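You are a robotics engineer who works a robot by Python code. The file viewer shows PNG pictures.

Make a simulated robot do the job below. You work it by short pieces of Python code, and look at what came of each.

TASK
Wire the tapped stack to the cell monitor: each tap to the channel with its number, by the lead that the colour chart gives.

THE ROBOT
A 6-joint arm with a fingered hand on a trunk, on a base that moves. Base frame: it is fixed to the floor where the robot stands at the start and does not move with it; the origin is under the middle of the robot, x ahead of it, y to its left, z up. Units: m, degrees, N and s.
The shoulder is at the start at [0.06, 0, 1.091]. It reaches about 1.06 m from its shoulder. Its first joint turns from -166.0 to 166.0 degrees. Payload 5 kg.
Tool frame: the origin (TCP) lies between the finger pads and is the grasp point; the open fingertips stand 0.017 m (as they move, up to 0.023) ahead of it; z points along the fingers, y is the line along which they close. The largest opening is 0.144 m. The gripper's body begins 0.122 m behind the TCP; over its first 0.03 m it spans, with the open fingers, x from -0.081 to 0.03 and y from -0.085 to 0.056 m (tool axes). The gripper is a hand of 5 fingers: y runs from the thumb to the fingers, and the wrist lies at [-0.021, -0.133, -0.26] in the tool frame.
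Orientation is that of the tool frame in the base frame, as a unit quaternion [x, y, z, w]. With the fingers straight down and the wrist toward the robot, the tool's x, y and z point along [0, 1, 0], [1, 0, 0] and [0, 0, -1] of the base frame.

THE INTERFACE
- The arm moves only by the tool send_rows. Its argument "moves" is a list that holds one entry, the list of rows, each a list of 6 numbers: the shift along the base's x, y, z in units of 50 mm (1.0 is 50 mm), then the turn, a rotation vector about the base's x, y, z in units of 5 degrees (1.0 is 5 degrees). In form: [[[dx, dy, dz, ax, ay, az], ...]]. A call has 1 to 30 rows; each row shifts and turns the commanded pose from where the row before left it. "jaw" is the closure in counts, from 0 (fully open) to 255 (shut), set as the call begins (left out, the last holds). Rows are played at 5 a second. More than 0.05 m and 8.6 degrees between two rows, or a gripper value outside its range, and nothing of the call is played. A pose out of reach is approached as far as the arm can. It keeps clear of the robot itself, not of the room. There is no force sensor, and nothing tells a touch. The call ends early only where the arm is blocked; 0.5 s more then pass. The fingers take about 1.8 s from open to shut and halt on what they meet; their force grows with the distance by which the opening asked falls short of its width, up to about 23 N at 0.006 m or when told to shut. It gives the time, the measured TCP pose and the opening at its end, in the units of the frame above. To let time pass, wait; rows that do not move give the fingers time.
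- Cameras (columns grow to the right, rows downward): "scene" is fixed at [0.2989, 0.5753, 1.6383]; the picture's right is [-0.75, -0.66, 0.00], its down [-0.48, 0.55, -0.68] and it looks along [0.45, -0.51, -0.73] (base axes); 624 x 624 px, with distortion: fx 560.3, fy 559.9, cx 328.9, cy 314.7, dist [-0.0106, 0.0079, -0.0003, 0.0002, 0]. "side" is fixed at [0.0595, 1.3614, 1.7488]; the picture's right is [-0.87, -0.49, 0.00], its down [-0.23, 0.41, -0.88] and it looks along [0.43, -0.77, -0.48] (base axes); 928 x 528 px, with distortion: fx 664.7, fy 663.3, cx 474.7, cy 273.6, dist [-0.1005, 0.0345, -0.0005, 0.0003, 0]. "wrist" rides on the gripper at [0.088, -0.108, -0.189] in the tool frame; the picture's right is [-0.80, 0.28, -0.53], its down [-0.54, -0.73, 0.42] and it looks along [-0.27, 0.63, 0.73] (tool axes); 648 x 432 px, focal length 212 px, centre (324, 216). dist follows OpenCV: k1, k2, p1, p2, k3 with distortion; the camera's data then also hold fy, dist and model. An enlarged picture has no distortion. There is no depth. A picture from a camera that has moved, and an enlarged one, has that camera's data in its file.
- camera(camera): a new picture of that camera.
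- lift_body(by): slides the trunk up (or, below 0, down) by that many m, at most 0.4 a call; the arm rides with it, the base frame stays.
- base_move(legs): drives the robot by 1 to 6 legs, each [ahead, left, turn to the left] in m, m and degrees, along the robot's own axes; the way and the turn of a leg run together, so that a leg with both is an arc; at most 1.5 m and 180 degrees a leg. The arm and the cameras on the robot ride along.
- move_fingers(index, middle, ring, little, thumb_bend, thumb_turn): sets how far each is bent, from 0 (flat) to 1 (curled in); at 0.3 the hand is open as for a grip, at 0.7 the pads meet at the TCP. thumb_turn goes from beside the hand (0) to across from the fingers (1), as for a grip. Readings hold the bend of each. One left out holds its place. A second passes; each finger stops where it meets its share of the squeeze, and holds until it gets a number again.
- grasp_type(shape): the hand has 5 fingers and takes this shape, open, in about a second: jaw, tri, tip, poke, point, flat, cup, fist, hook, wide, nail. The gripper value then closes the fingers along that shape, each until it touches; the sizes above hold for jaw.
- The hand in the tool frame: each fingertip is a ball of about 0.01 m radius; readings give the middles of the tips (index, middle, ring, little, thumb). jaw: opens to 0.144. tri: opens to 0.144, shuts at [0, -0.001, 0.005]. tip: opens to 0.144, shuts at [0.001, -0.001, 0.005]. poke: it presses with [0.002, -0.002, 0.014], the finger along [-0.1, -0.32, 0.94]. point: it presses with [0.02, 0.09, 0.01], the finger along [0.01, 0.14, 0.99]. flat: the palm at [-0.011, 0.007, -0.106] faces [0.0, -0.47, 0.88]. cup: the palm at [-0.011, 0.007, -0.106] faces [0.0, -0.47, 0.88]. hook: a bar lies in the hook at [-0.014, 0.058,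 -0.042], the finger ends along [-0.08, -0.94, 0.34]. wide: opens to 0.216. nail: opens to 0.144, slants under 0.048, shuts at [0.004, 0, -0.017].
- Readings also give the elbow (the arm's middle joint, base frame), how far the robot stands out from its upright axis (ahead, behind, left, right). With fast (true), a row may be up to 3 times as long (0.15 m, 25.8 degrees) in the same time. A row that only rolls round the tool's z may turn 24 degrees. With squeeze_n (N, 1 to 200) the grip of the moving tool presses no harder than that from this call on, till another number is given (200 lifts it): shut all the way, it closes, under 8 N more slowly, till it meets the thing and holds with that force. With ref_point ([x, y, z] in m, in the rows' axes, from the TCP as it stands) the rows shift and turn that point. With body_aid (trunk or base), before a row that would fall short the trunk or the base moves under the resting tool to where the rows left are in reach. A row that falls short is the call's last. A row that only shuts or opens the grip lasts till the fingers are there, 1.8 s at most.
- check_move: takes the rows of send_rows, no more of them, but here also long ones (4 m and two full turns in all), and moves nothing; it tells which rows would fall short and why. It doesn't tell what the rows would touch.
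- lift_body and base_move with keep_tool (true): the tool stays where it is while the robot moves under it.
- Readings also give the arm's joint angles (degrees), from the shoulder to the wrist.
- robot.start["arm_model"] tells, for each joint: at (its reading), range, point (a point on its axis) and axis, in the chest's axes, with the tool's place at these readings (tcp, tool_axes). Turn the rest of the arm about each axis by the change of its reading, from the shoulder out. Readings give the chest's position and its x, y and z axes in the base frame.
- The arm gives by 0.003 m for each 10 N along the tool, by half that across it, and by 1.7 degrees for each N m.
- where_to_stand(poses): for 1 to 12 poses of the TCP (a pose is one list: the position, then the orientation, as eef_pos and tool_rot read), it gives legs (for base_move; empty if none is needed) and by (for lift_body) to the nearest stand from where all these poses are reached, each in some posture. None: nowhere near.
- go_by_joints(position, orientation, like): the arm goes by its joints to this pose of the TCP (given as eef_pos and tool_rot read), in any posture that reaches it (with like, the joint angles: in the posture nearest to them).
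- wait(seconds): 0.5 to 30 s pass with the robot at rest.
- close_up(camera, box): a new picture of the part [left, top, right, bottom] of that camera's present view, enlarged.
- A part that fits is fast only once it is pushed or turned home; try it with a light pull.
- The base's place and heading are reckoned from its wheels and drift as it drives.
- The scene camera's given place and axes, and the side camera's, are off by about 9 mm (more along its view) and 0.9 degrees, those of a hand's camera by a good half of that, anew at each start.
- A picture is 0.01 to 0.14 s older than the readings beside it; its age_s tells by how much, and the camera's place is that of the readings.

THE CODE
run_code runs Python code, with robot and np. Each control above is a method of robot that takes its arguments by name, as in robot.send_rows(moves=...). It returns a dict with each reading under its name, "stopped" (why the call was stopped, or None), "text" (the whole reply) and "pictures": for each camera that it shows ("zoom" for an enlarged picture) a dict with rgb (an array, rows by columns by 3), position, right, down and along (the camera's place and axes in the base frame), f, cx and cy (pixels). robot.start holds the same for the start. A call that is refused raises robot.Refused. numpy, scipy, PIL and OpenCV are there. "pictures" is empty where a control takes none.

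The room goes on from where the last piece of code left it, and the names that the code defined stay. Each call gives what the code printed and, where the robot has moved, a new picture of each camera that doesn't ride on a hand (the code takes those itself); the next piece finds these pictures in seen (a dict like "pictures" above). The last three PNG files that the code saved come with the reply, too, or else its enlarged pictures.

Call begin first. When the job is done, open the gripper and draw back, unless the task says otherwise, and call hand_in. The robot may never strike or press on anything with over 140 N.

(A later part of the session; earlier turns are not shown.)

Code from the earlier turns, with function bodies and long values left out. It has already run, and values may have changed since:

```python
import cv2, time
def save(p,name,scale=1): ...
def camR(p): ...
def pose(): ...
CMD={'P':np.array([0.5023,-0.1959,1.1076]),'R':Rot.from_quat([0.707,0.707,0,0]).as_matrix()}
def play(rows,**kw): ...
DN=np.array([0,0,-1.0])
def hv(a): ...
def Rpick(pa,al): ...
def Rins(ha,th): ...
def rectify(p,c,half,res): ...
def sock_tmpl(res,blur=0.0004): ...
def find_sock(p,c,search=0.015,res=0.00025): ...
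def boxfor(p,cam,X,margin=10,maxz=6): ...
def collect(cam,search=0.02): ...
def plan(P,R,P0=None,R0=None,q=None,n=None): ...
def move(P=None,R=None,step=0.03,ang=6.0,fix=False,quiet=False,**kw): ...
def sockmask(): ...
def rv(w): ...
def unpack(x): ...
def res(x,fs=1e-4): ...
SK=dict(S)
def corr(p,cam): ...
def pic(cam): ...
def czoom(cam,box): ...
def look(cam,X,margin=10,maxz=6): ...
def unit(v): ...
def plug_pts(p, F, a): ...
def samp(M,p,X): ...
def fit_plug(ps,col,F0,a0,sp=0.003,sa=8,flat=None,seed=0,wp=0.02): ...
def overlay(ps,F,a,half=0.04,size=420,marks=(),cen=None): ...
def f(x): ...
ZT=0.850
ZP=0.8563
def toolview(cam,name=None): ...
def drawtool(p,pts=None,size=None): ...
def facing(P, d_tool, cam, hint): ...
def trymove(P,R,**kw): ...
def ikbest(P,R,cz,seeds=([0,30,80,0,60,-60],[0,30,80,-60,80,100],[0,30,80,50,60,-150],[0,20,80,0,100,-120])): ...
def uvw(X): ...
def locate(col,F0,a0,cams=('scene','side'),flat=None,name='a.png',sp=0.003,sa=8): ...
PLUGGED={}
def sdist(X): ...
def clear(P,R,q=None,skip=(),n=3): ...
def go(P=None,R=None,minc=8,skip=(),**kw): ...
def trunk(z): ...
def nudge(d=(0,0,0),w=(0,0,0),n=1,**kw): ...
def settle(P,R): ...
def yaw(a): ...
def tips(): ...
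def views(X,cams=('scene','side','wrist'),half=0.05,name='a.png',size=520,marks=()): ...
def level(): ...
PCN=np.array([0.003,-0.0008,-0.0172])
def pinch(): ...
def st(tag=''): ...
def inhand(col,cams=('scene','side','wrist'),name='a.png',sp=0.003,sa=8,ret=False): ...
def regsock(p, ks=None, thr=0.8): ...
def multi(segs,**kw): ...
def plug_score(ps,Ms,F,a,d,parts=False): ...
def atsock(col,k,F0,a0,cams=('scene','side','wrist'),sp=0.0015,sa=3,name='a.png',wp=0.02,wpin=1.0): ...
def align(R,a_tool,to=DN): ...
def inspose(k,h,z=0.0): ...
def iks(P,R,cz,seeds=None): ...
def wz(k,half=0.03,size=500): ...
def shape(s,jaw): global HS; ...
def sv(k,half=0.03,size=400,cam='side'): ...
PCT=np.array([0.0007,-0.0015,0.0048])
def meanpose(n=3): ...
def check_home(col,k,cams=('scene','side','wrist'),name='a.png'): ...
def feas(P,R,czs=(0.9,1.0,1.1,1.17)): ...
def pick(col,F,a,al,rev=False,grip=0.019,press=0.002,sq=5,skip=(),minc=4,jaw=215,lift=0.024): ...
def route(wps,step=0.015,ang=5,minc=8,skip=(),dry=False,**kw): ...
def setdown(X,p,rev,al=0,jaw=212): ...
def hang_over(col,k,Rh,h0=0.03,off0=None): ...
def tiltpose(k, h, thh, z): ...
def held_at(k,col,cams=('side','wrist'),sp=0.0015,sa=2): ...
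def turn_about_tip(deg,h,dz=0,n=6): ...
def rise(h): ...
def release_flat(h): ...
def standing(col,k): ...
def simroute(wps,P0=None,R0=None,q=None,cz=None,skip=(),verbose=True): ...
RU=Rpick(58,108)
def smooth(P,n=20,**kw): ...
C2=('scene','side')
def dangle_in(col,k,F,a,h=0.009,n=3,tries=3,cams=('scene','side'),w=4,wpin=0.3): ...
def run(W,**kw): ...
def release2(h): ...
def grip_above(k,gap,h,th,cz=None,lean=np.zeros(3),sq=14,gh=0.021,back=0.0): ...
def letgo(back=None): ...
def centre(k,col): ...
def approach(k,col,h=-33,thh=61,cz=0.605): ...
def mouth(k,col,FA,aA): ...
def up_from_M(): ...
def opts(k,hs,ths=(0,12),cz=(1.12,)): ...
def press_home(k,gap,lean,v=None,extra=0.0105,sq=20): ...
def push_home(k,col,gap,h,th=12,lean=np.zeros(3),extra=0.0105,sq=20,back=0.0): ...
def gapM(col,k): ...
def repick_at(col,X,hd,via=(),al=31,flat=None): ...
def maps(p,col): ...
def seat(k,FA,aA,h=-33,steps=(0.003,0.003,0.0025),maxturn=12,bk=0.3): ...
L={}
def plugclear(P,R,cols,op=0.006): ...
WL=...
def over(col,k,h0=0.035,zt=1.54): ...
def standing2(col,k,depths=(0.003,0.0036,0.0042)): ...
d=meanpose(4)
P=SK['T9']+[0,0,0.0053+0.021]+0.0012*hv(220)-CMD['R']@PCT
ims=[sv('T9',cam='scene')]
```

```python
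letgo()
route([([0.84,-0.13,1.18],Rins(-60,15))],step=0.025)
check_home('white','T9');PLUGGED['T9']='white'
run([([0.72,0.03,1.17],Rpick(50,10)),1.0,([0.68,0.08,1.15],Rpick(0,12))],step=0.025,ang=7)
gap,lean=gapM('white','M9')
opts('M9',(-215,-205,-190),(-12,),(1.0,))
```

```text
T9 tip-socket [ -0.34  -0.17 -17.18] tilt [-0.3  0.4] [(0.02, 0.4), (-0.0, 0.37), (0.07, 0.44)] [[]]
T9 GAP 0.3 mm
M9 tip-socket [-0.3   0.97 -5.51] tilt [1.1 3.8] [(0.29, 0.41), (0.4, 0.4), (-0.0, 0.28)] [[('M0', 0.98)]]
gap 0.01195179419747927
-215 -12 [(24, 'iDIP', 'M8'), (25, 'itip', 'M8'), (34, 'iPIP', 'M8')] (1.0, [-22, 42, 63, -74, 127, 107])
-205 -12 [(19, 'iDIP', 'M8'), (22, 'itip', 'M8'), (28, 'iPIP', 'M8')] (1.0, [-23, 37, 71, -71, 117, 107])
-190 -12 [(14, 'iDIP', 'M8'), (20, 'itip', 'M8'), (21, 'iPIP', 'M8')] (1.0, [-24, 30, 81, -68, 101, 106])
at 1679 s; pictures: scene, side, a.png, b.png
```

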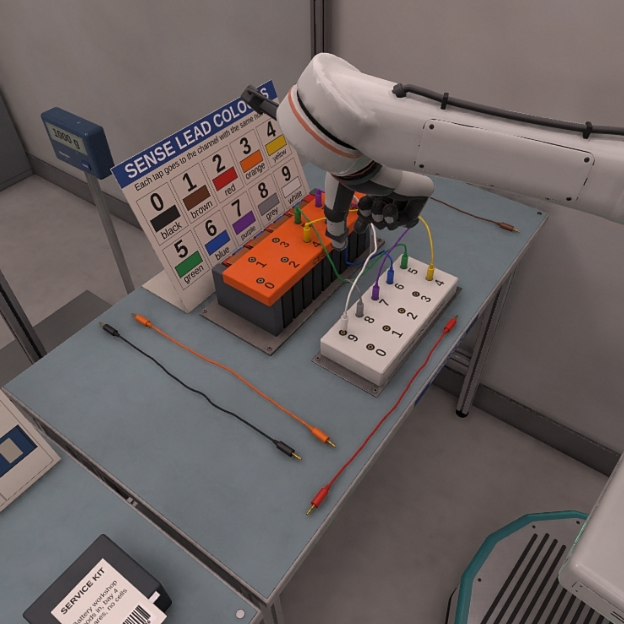

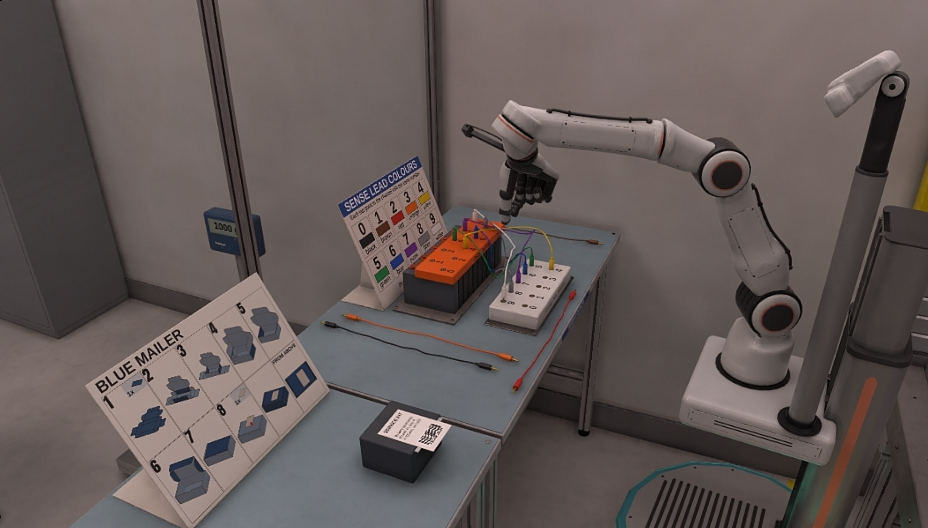

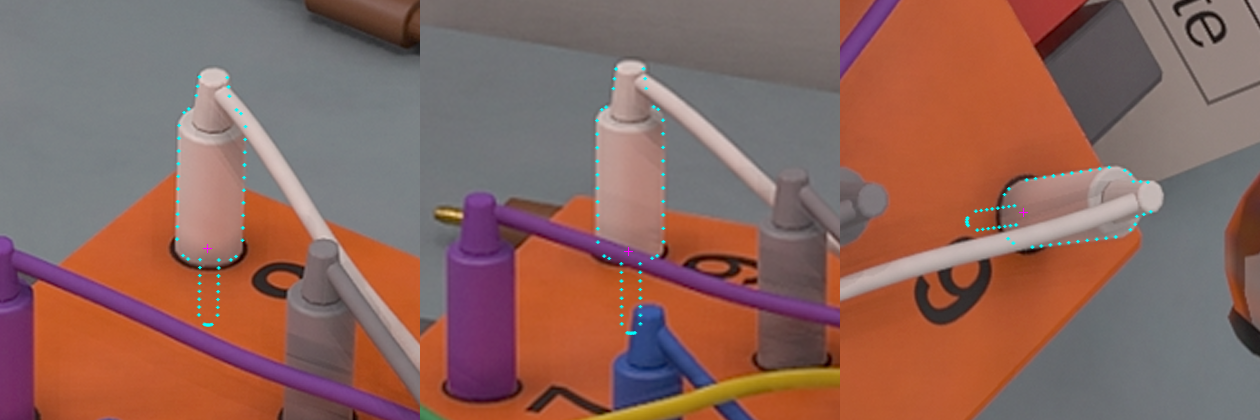

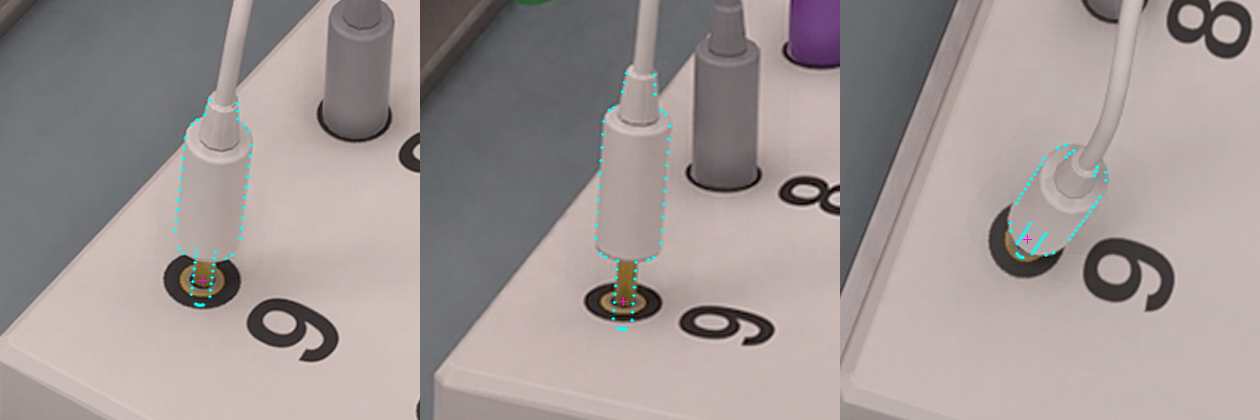

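```python
push_home('M9','white',gap,-212,-12,lean,back=0.035)
```

```text
open pinch [0.7062 0.0563 0.928 ] h 77.3 78.7 w 0.0264 [0.0011, 0.0233, 0.0059] [0.0008, -0.0249, 0.0043] cmd-meas [1.5 2.1 1.3] [ 0.  -0.1 -0. ]
closed pinch [0.7076 0.0572 0.9285] h 77.7 79.3 w 0.0068 [0.0023, 0.0118, 0.006] [0.0008, -0.0161, 0.004] cmd-meas [1.3 2.1 1. ] [ 0.  -0.1 -0.1]
 pinch [0.7091 0.058  0.9232] h 72.4 74.0 w 0.0068 [0.0023, 0.0118, 0.006] [0.0008, -0.0161, 0.004] cmd-meas [0.3 2.1 0.3] [ 0.  -0.1 -0. ]
 pinch [0.7084 0.0577 0.9144] h 63.6 65.3 w 0.0078 [0.0023, 0.0118, 0.006] [0.0008, -0.0161, 0.004] cmd-meas [ 1.   2.4 -3.4] [0.1 0.3 0.1]
 pinch [0.7097 0.0586 0.915 ] h 64.5 65.6 w 0.0081 [0.0022, 0.0125, 0.0054] [0.0008, -0.0161, 0.004] cmd-meas [-0.5  1.2 -7.7] [0.1 0.4 0.1]
pinch went down 13.5 of 12.0
at 1693 s; pictures: scene, side, a.png
```

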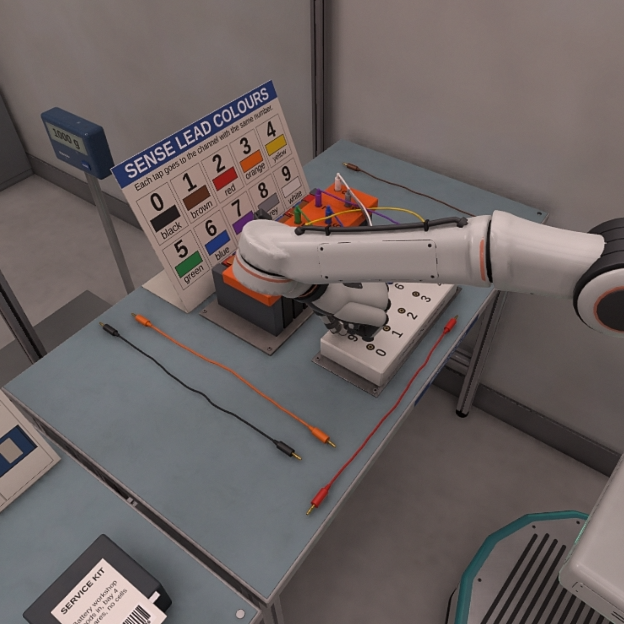

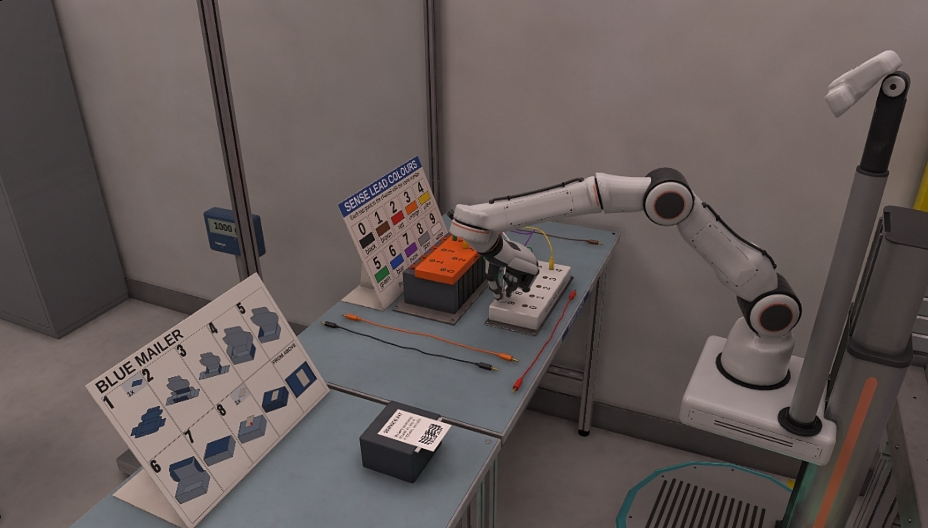

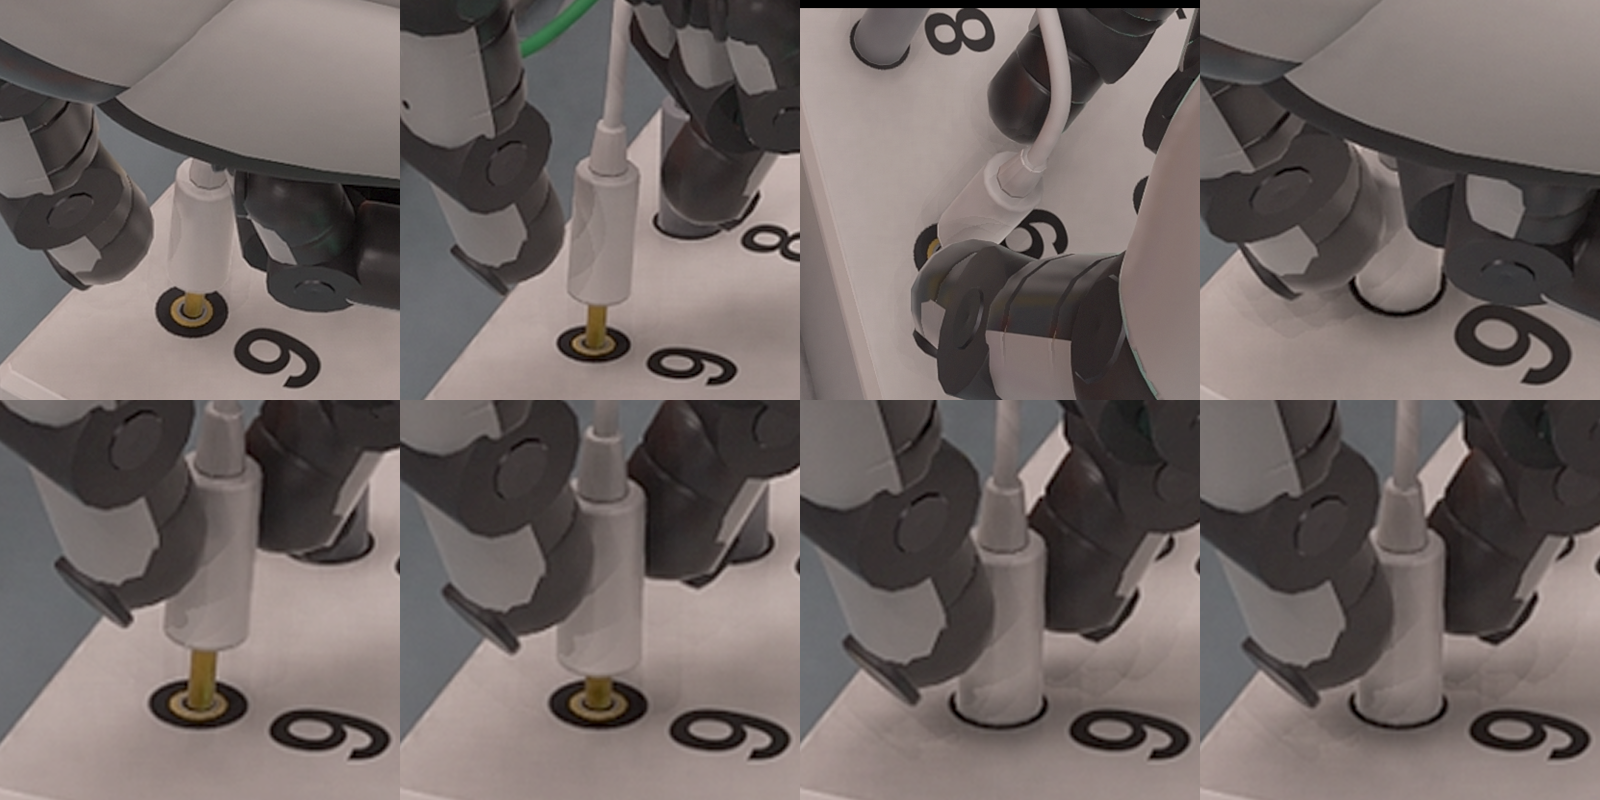

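```python
letgo(0.035*hv(148))
route([([0.65,0.09,1.16],Rpick(0,10))],step=0.025)
check_home('white','M9',name='c.png');PLUGGED['M9']='white'
run([([0.64,0.22,1.16],Rpick(100,5)),([0.63,0.24,1.10],Rpick(175,0))],step=0.03,ang=7)
shape('nail',215)
L['orange']=locate('orange',*L['orange'],cams=('scene','side','wrist'),flat=ZP,name='b.png')
F,a=L['orange'];R_=Rpick(yaw(a),0);G=F-0.015*a;G[2]=ZT+0.011;print(plugclear(G-R_@PCN,R_,['black'],0))
pick('orange',F,a,0,grip=0.015)
```

```text
M9 tip-socket [ -0.33   0.67 -17.43] tilt [-0.7  0.8] [(0.02, 0.33), (0.01, 0.39), (0.04, 0.46)] [[('M0', 0.98), ('M1', 0.98), ('M2', 0.86)]]
M9 GAP 0.1 mm
orange F [0.6008 0.2252 0.8574] yaw -179.9 elev -0.1 [(1.01, 0.96), (0.92, 0.85), (0.96, 0.74)]
[('black', 'iDIP', np.float64(4.5))]
clear [(57, 'tMCP', 'monitor'), (72, 'tIP', 'monitor')]
down pinch [0.6157 0.2271 0.8614] h 10.4 12.4 w 0.0232 [0.0035, 0.0206, -0.0164] [0.004, -0.0233, -0.0185] cmd-meas [0.3 1.1 0.2] [-0.1 -0.3  0.3]
shut pinch [0.6158 0.2271 0.8603] h 9.8 10.8 w 0.0092 [0.0047, 0.0131, -0.0174] [0.0035, -0.0161, -0.0183] cmd-meas [0.  1.1 1.7] [ 0.1 -0.6  0.4]
up pinch [0.6148 0.2275 0.8832] h 32.2 34.3 w 0.007 [0.0054, 0.0128, -0.0163] [0.0035, -0.0161, -0.0183] cmd-meas [0.6 0.5 2.2] [ 0.1 -0.6  0.4]
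inhand F [ 19.2  -2.9 -13. ] theta 89.5 side -1.6 grip at -14.9 off [ 0.1  0.9 -4.2] w 0.007 [(1.04, 0.63), (0.9, 0.51), (1.1, 0.77)]
at 1721 s; pictures: scene, side, c.png, b.png, a.png
```

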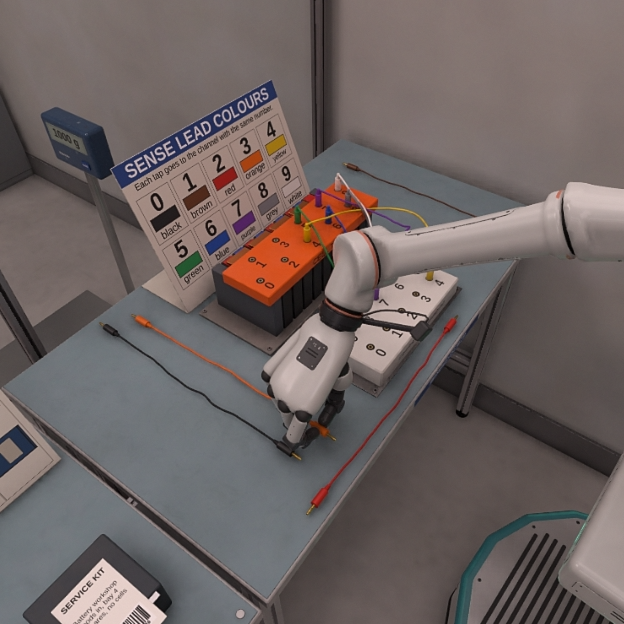

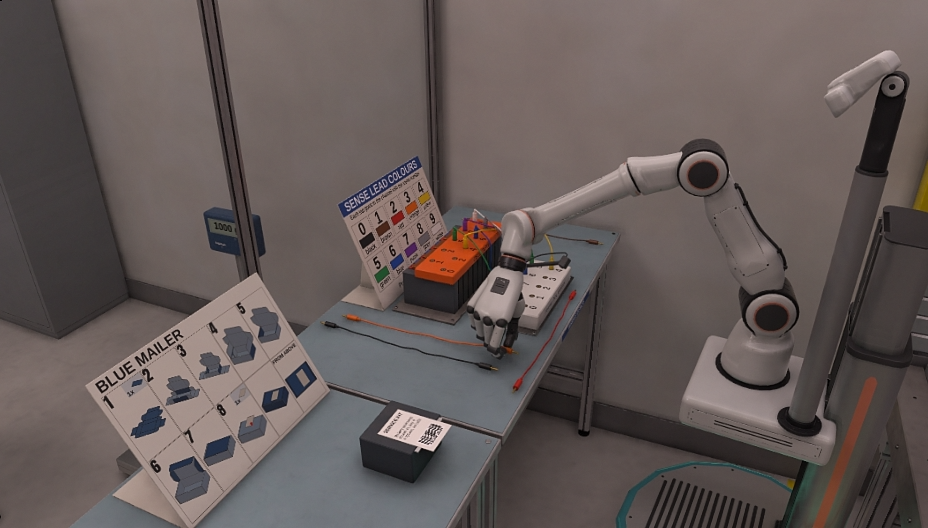

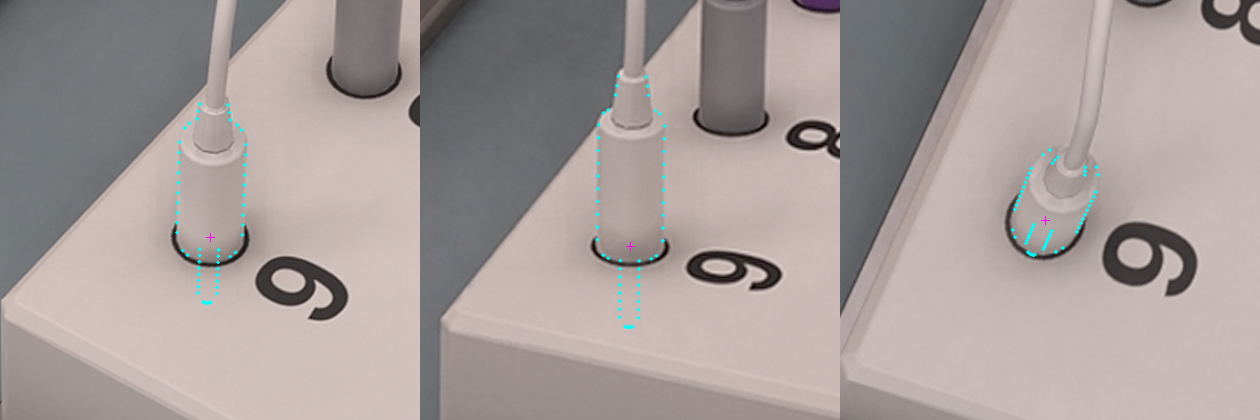

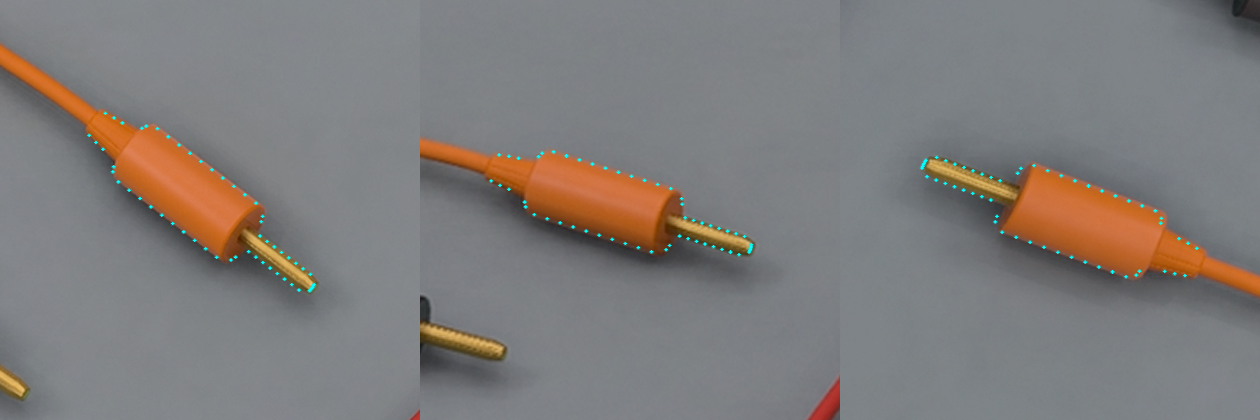

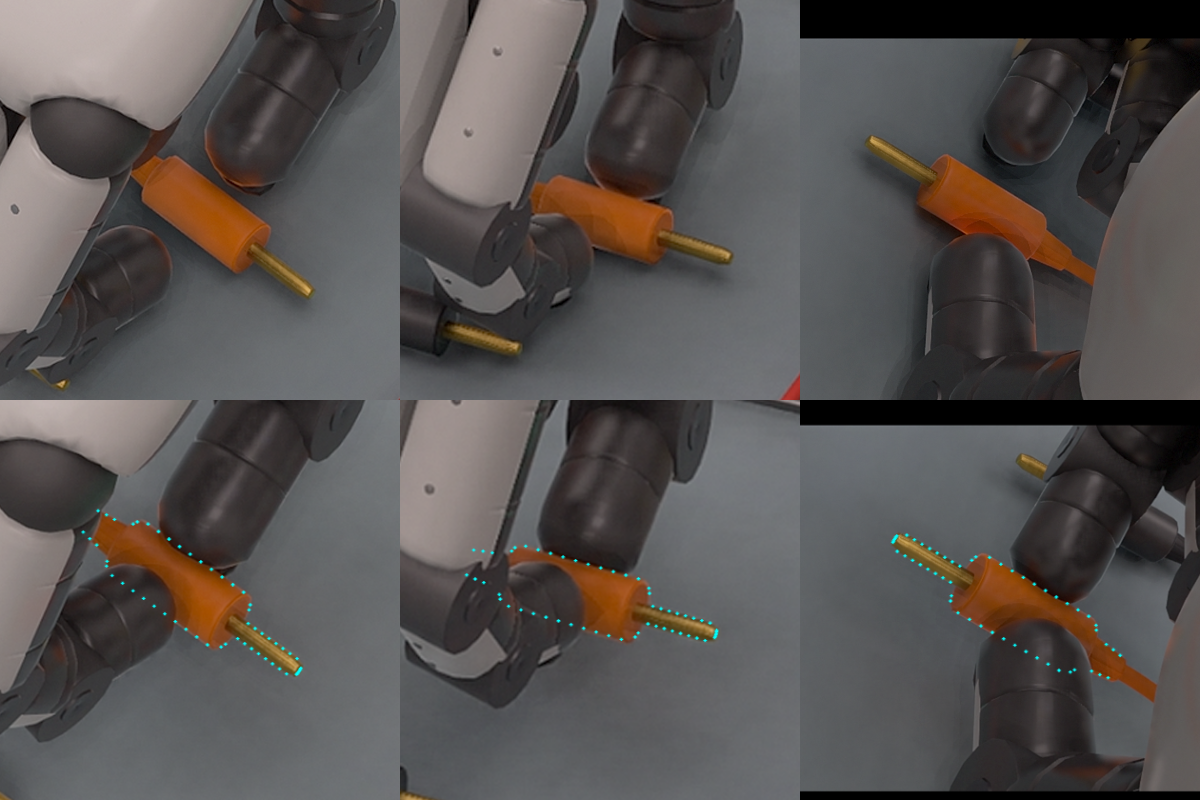

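```python
Fp,ap=repick_at('orange',[0.635,0.375],162,[([0.62,0.24,0.96],Rpick(180,0)),([0.63,0.37,0.94],Rpick(163,0))],al=0,flat=ZP)
```

```text
set pinch [0.6321 0.373  0.8637] h 12.7 14.7 w 0.007 [0.0054, 0.0128, -0.0163] [0.0035, -0.0161, -0.0183] cmd-meas [1.4 1.6 0.9] [-0.2 -0.3  0.3]
orange F [0.6179 0.3778 0.8563] yaw 160.2 elev -0.4 [(1.04, 0.9), (0.68, 0.84), (1.08, 0.77)]
at 1732 s; pictures: scene, side, b.png
```

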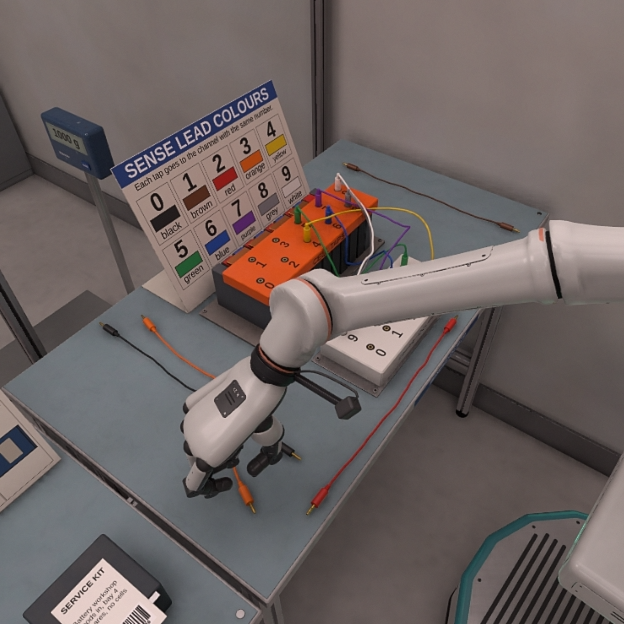

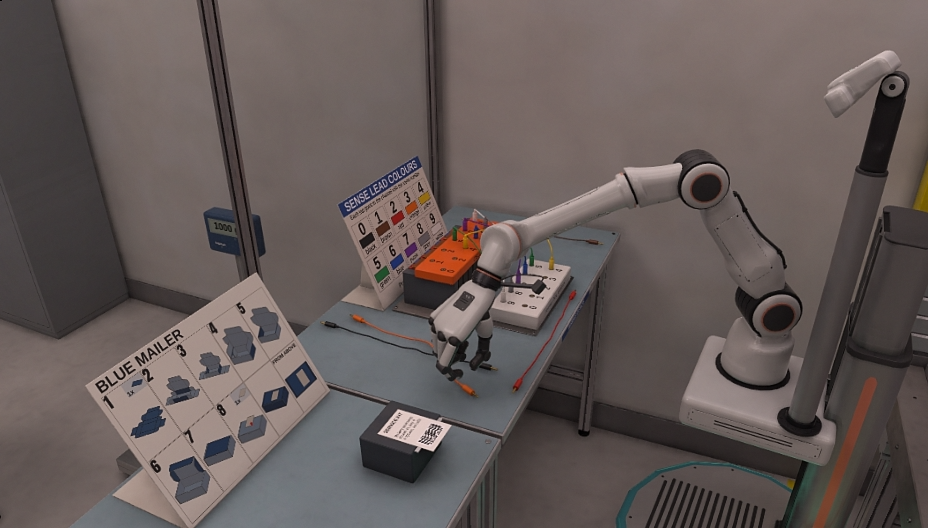

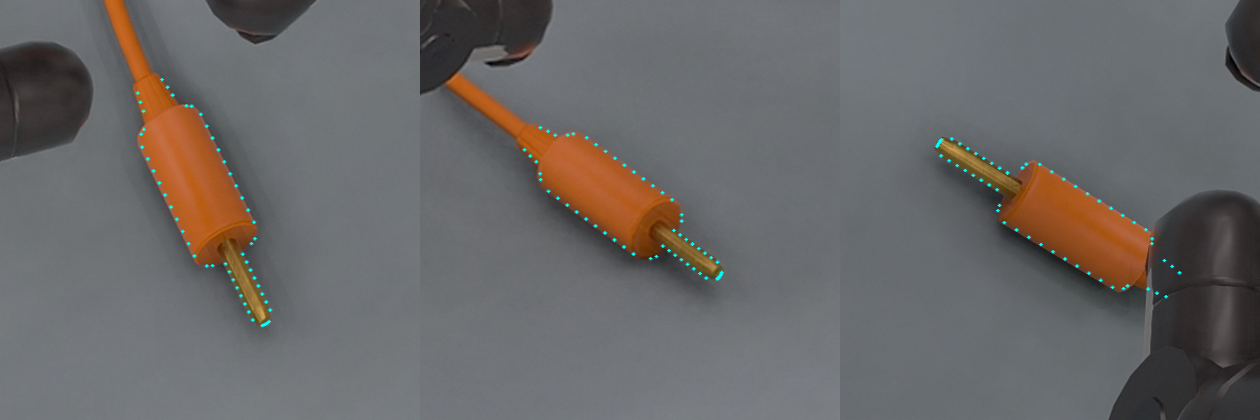

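```python
BG={}
def grab_bg(k):
    for c in C2:
        ps=[look(c,[SK[k]+[0,0,0.105],SK[k]-[0,0,0.01]],14) for i in range(1)]
        BG[k,c]=ps[0]
def Kmat(p): return np.array([[p['f'],0,p['cx']],[0,p.get('fy',p['f']),p['cy']],[0,0,1.0]])
def fgmask(p,k):
    b=BG[k,p['cam']];H=Kmat(b)@camR(b)@camR(p).T@np.linalg.inv(Kmat(p));h,w=p['rgb'].shape[:2]
    W_=cv2.warpPerspective(b['rgb'].astype(np.float32),H,(w,h),flags=cv2.INTER_LINEAR|cv2.WARP_INVERSE_MAP,borderValue=(-1,-1,-1));ok=cv2.erode((W_.min(2)>=0).astype(np.uint8),np.ones((7,7)))>0
    A=cv2.GaussianBlur(p['rgb'].astype(np.float32),(0,0),1.0);W_=cv2.GaussianBlur(np.maximum(W_,0),(0,0),1.0)
    g=np.median((A[ok]+1)/(W_[ok]+1),0)
    la=cv2.cvtColor(A/255,cv2.COLOR_RGB2Lab);lb=cv2.cvtColor(np.clip(W_*g/255,0,1).astype(np.float32),cv2.COLOR_RGB2Lab)
    return np.linalg.norm(la-lb,axis=2)*ok
_maps1=maps;USEBG=[None]
def maps(p,col):
    M=_maps1(p,col)
    if USEBG[0] and (USEBG[0],p['cam']) in BG:
        d=fgmask(p,USEBG[0]);M[...,1]=M[...,1]/(1+np.exp(-np.clip((d-4.5)/1.0,-30,30)))
    return M
for k in ('T3','T2','T1'): grab_bg(k)
save(np.hstack([cv2.resize(BG['T3','scene']['rgb'],(500,500)),cv2.resize(BG['T3','side']['rgb'],(880,500))]),'c.png')
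p=look('scene',[SK['T3']+[0,0,0.06],SK['T3']],12);print(np.percentile(fgmask(p,'T3'),[50,90,99]))
pick('orange',Fp,ap,31,grip=0.0205,press=0.0025)
```

```text
[0.4208 1.785  5.1997]
clear [(71, 'wrist', 'lid'), (94, 'wrist', 'stack')]
down pinch [0.636  0.373  0.8611] h 10.2 12.0 w 0.0236 [0.0039, 0.022, -0.0158] [0.003, -0.0233, -0.0183] cmd-meas [0.5 1.5 0.2] [ 0.1 -0.2  0.2]
shut pinch [0.6352 0.3718 0.8614] h 10.4 12.4 w 0.0141 [0.0045, 0.0153, -0.016] [0.0039, -0.0183, -0.0186] cmd-meas [0.5 2.1 0.5] [ 0.2 -0.1  0.2]
up pinch [0.6337 0.3719 0.8842] h 33.6 34.7 w 0.0069 [0.0051, 0.0122, -0.0161] [0.0042, -0.0167, -0.0177] cmd-meas [1.2 1.5 1.6] [ 0.2 -0.3  0.2]
inhand F [16.6 -3.8 -3.8] theta 59.6 side -3.6 grip at -17.0 off [ 2.7  0.5 -4.5] w 0.0069 [(1.03, 0.68), (0.79, 0.64), (0.87, 0.74)]
at 1741 s; pictures: scene, side, c.png, a.png
```

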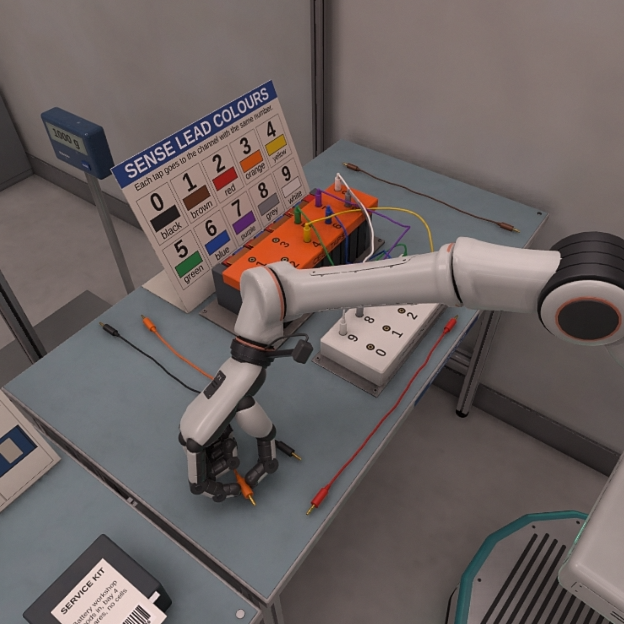

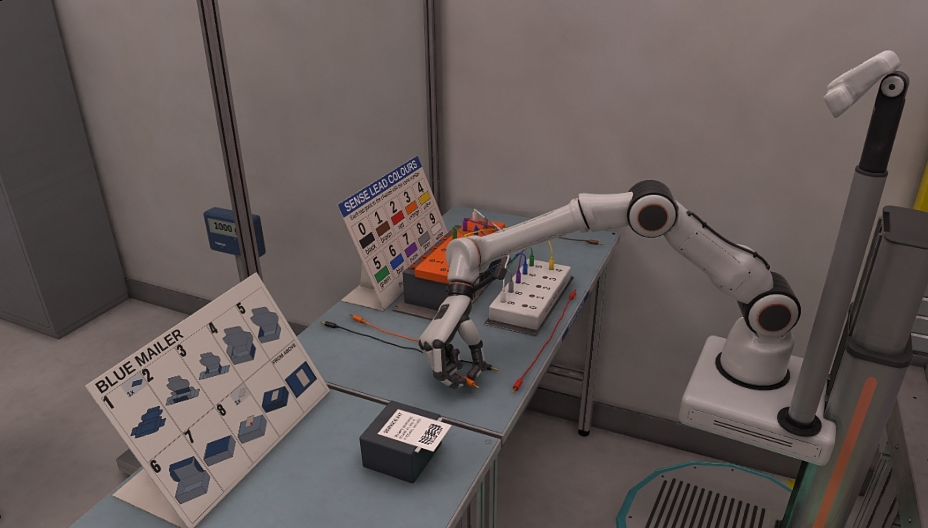

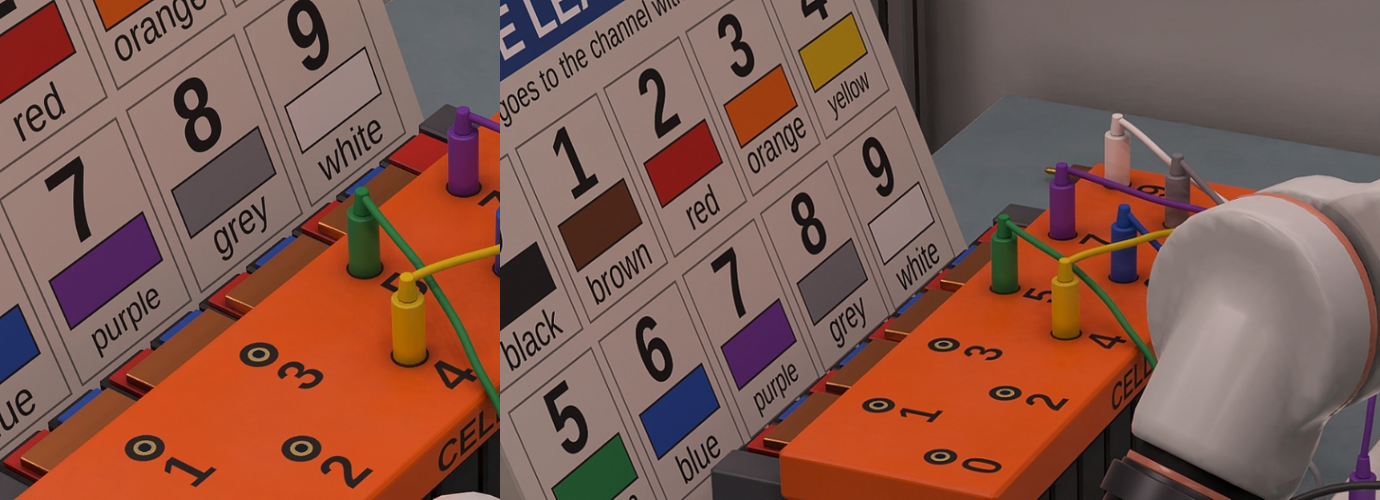

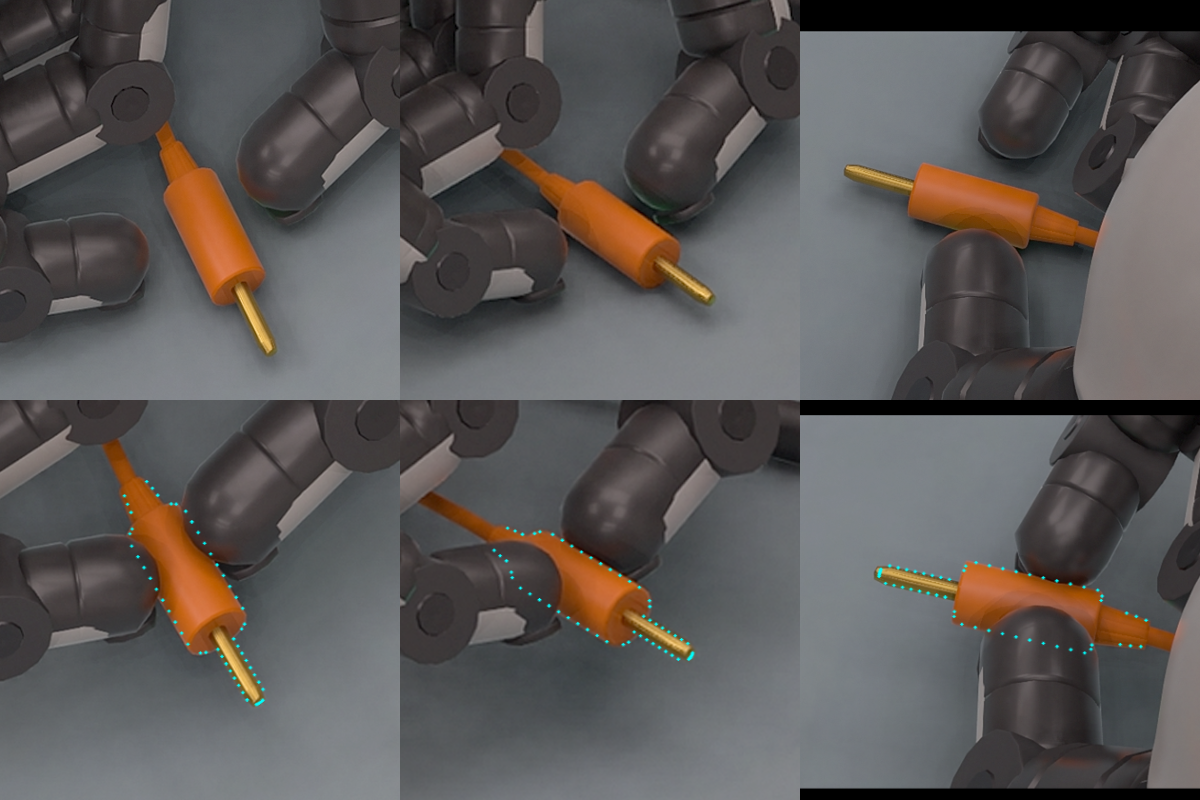

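```python
import inspect
print(WL)
st()
```

```text
[([0.7, 0.34, 0.99], array([[-0.6037,  0.6428, -0.4716],
       [ 0.5065,  0.766 ,  0.3957],
       [ 0.6157, -0.    , -0.788 ]])), ([0.77, 0.3, 1.11], array([[-0.1403,  0.9272, -0.3473],
       [ 0.3473,  0.3746,  0.8597],
       [ 0.9272,  0.    , -0.3746]])), ([0.85, 0.26, 1.22], array([[ 0.0121,  0.9962, -0.0863],
       [-0.1386,  0.0872,  0.9865],
       [ 0.9903, -0.    ,  0.1392]])), ([0.91, 0.245, 1.285], array([[-0.0269,  0.9962,  0.0829],
       [-0.3078, -0.0872,  0.9474],
       [ 0.9511, -0.    ,  0.309 ]]))]
 pinch [0.6338 0.3719 0.8842] h 33.6 34.7 w 0.0069 [0.0051, 0.0122, -0.0161] [0.0042, -0.0167, -0.0177] cmd-meas [1.1 1.5 1.6] [ 0.2 -0.3  0.2]
at 1741 s; pictures: none, as the robot has not moved
```

```python
run(WL,step=0.012,ang=4);st()
run([([0.93,0.24,1.33],Rpick(85,108))],step=0.006);st()
```

```text
pinch [0.9081 0.2244 1.2799] h 430.7 429.1 w 0.0066 [0.0051, 0.0122, -0.0161] [0.0039, -0.0161, -0.0179] cmd-meas [-1.5  3.3  4.1] [-0.2 -0.4 -0.1]
 pinch [0.9263 0.2205 1.3262] h 477.0 475.4 w 0.0066 [0.0051, 0.0122, -0.0161] [0.0039, -0.0161, -0.0179] cmd-meas [0.3 2.2 2.8] [-0.2 -0.4 -0.1]
at 1754 s; pictures: scene, side
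```

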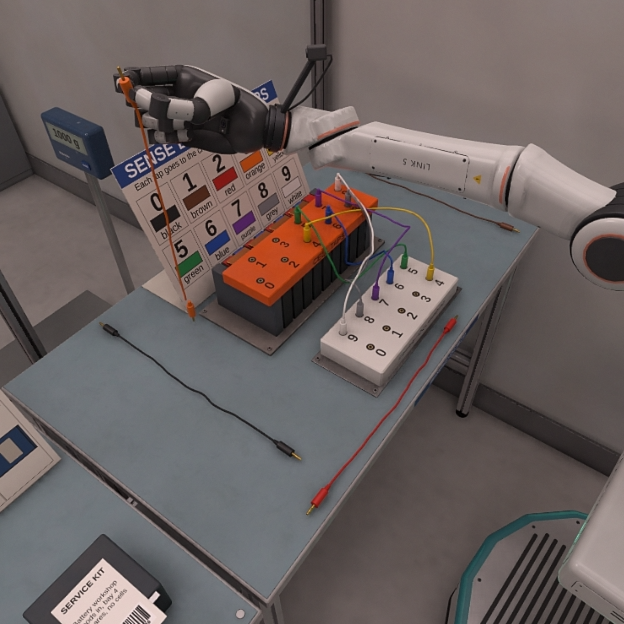

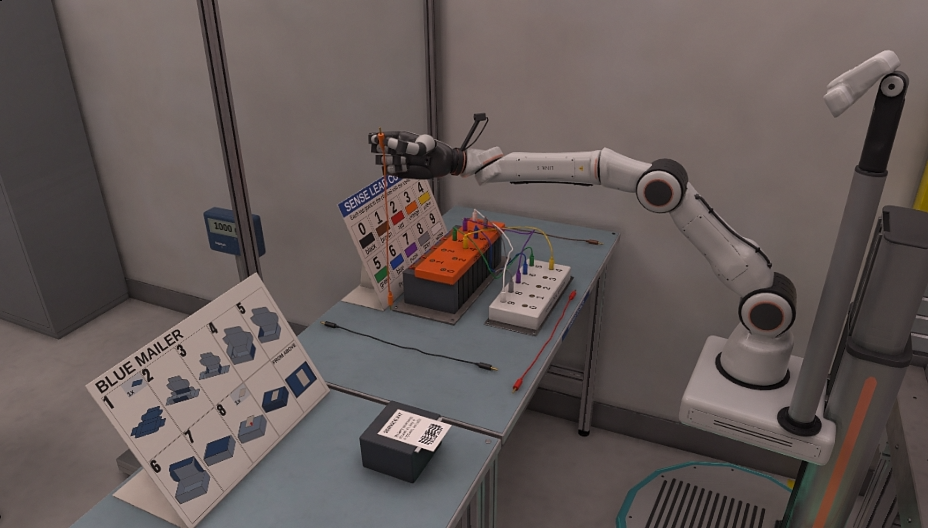

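```python
smooth([0.91,0.24,1.42],10);trunk(1.08);smooth([0.89,0.22,1.55],10);run([([0.89,0.05,1.55],RU)],step=0.01,ang=2)
USEBG[0]='T3'
FB,aB=over('orange','T3')
```

```text
[0.91 0.24 1.42] [ -5.  38.  49.  95.  50. -13.] (183, 'lMCP', 'chart')
[0.89 0.22 1.55] [-3. 36. 44. 87. 49. -2.] (260, 'lMCP', 'chart')
[0.9113 0.0287 1.54  ] [  6.  21.  68. 111.  33. -23.] (368, 'lMCP', 'chart')
[0.9113 0.0287 1.4668] [  6.  21.  79. 122.  40. -41.] (312, 'lPIP', 'chart')
T3 tip-socket [-5.22 -7.11 36.41] tilt [-0.2  0.3] [(0.33, 0.87), (0.29, 0.85)] []
T3 tip-socket [-4.96 -7.37 36.24] tilt [-0.   0.1] [(0.3, 0.87), (0.29, 0.86)] []
 pinch [0.8993 0.015  1.4666] h 617.9 615.4 w 0.0057 [0.0054, 0.0114, -0.0146] [0.0039, -0.0161, -0.0179] cmd-meas [ 1.1  0.6 -0.4] [ 0.3  0.1 -0.1]
at 1784 s; pictures: scene, side, a.png
```

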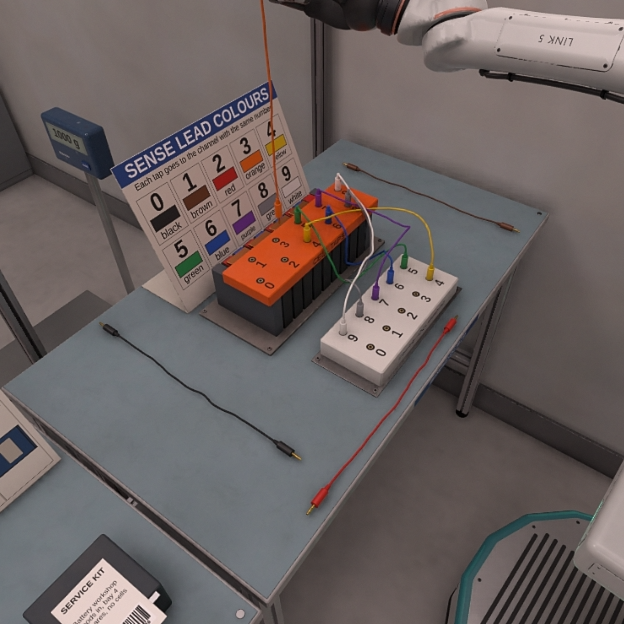

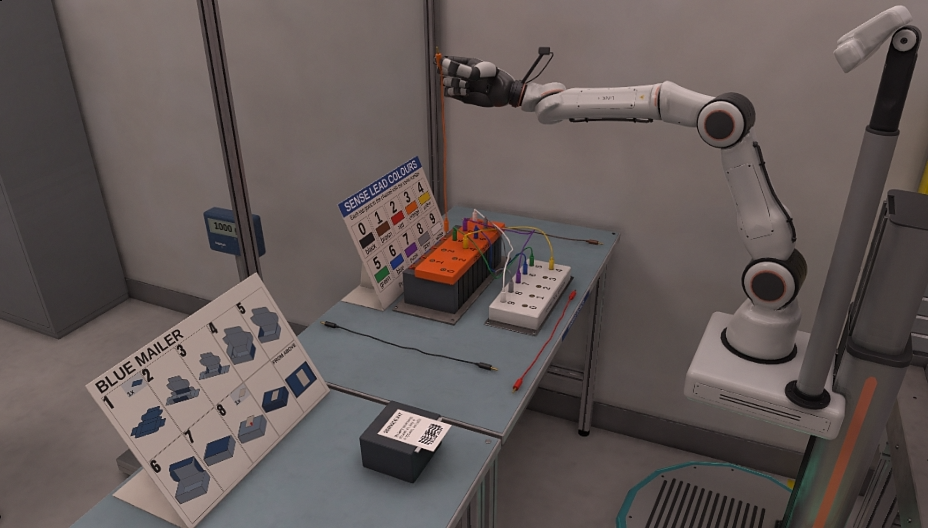

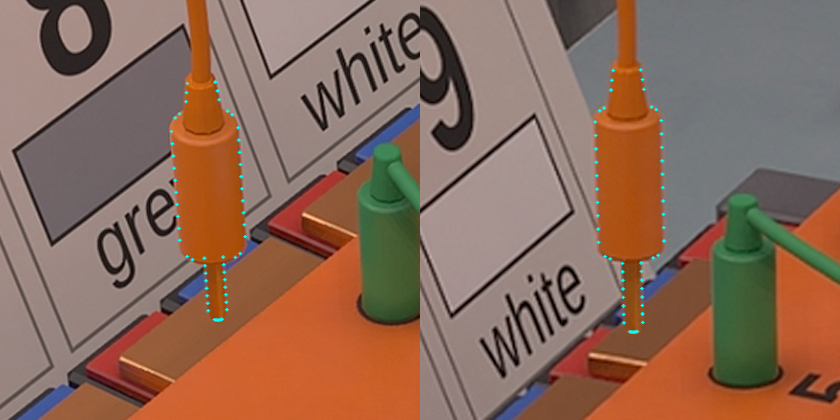

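```python
FB,aB=dangle_in('orange','T3',FB,aB,tries=2,wpin=0.5);st()
```

```text
T3 tip-socket [0.89 1.63 7.5 ] tilt [-0.1  0. ] [(0.67, 0.73), (0.72, 0.67)] []
T3 tip-socket [ 0.48 -0.3   9.16] tilt [-0.  0.] [(0.68, 0.73), (0.66, 0.7)] []
T3 tip-socket [-0.76 -0.94  8.96] tilt [-0.1  0. ] [(0.71, 0.7), (0.71, 0.69)] []
T3 tip-socket [ 0.7  -0.77 -1.75] tilt [-1.4 -4.5] [(0.43, 0.68), (0.5, 0.58)] []
missed
T3 tip-socket [ 1.18  1.75 10.99] tilt [-0.1  0. ] [(0.6, 0.75), (0.6, 0.69)] []
T3 tip-socket [-1.    1.08 -3.53] tilt [0.4 5.3] [(0.27, 0.63), (0.61, 0.61)] []
IN [-0.0098 -0.0148 -0.454 ]
 pinch [0.9046 0.0222 1.4216] h 572.9 570.4 w 0.0058 [0.0054, 0.0114, -0.0146] [0.0039, -0.0161, -0.0179] cmd-meas [-0.4 -0.8 -1.2] [ 0.2  0.1 -0.1]
at 1829 s; pictures: scene, side, a.png
```

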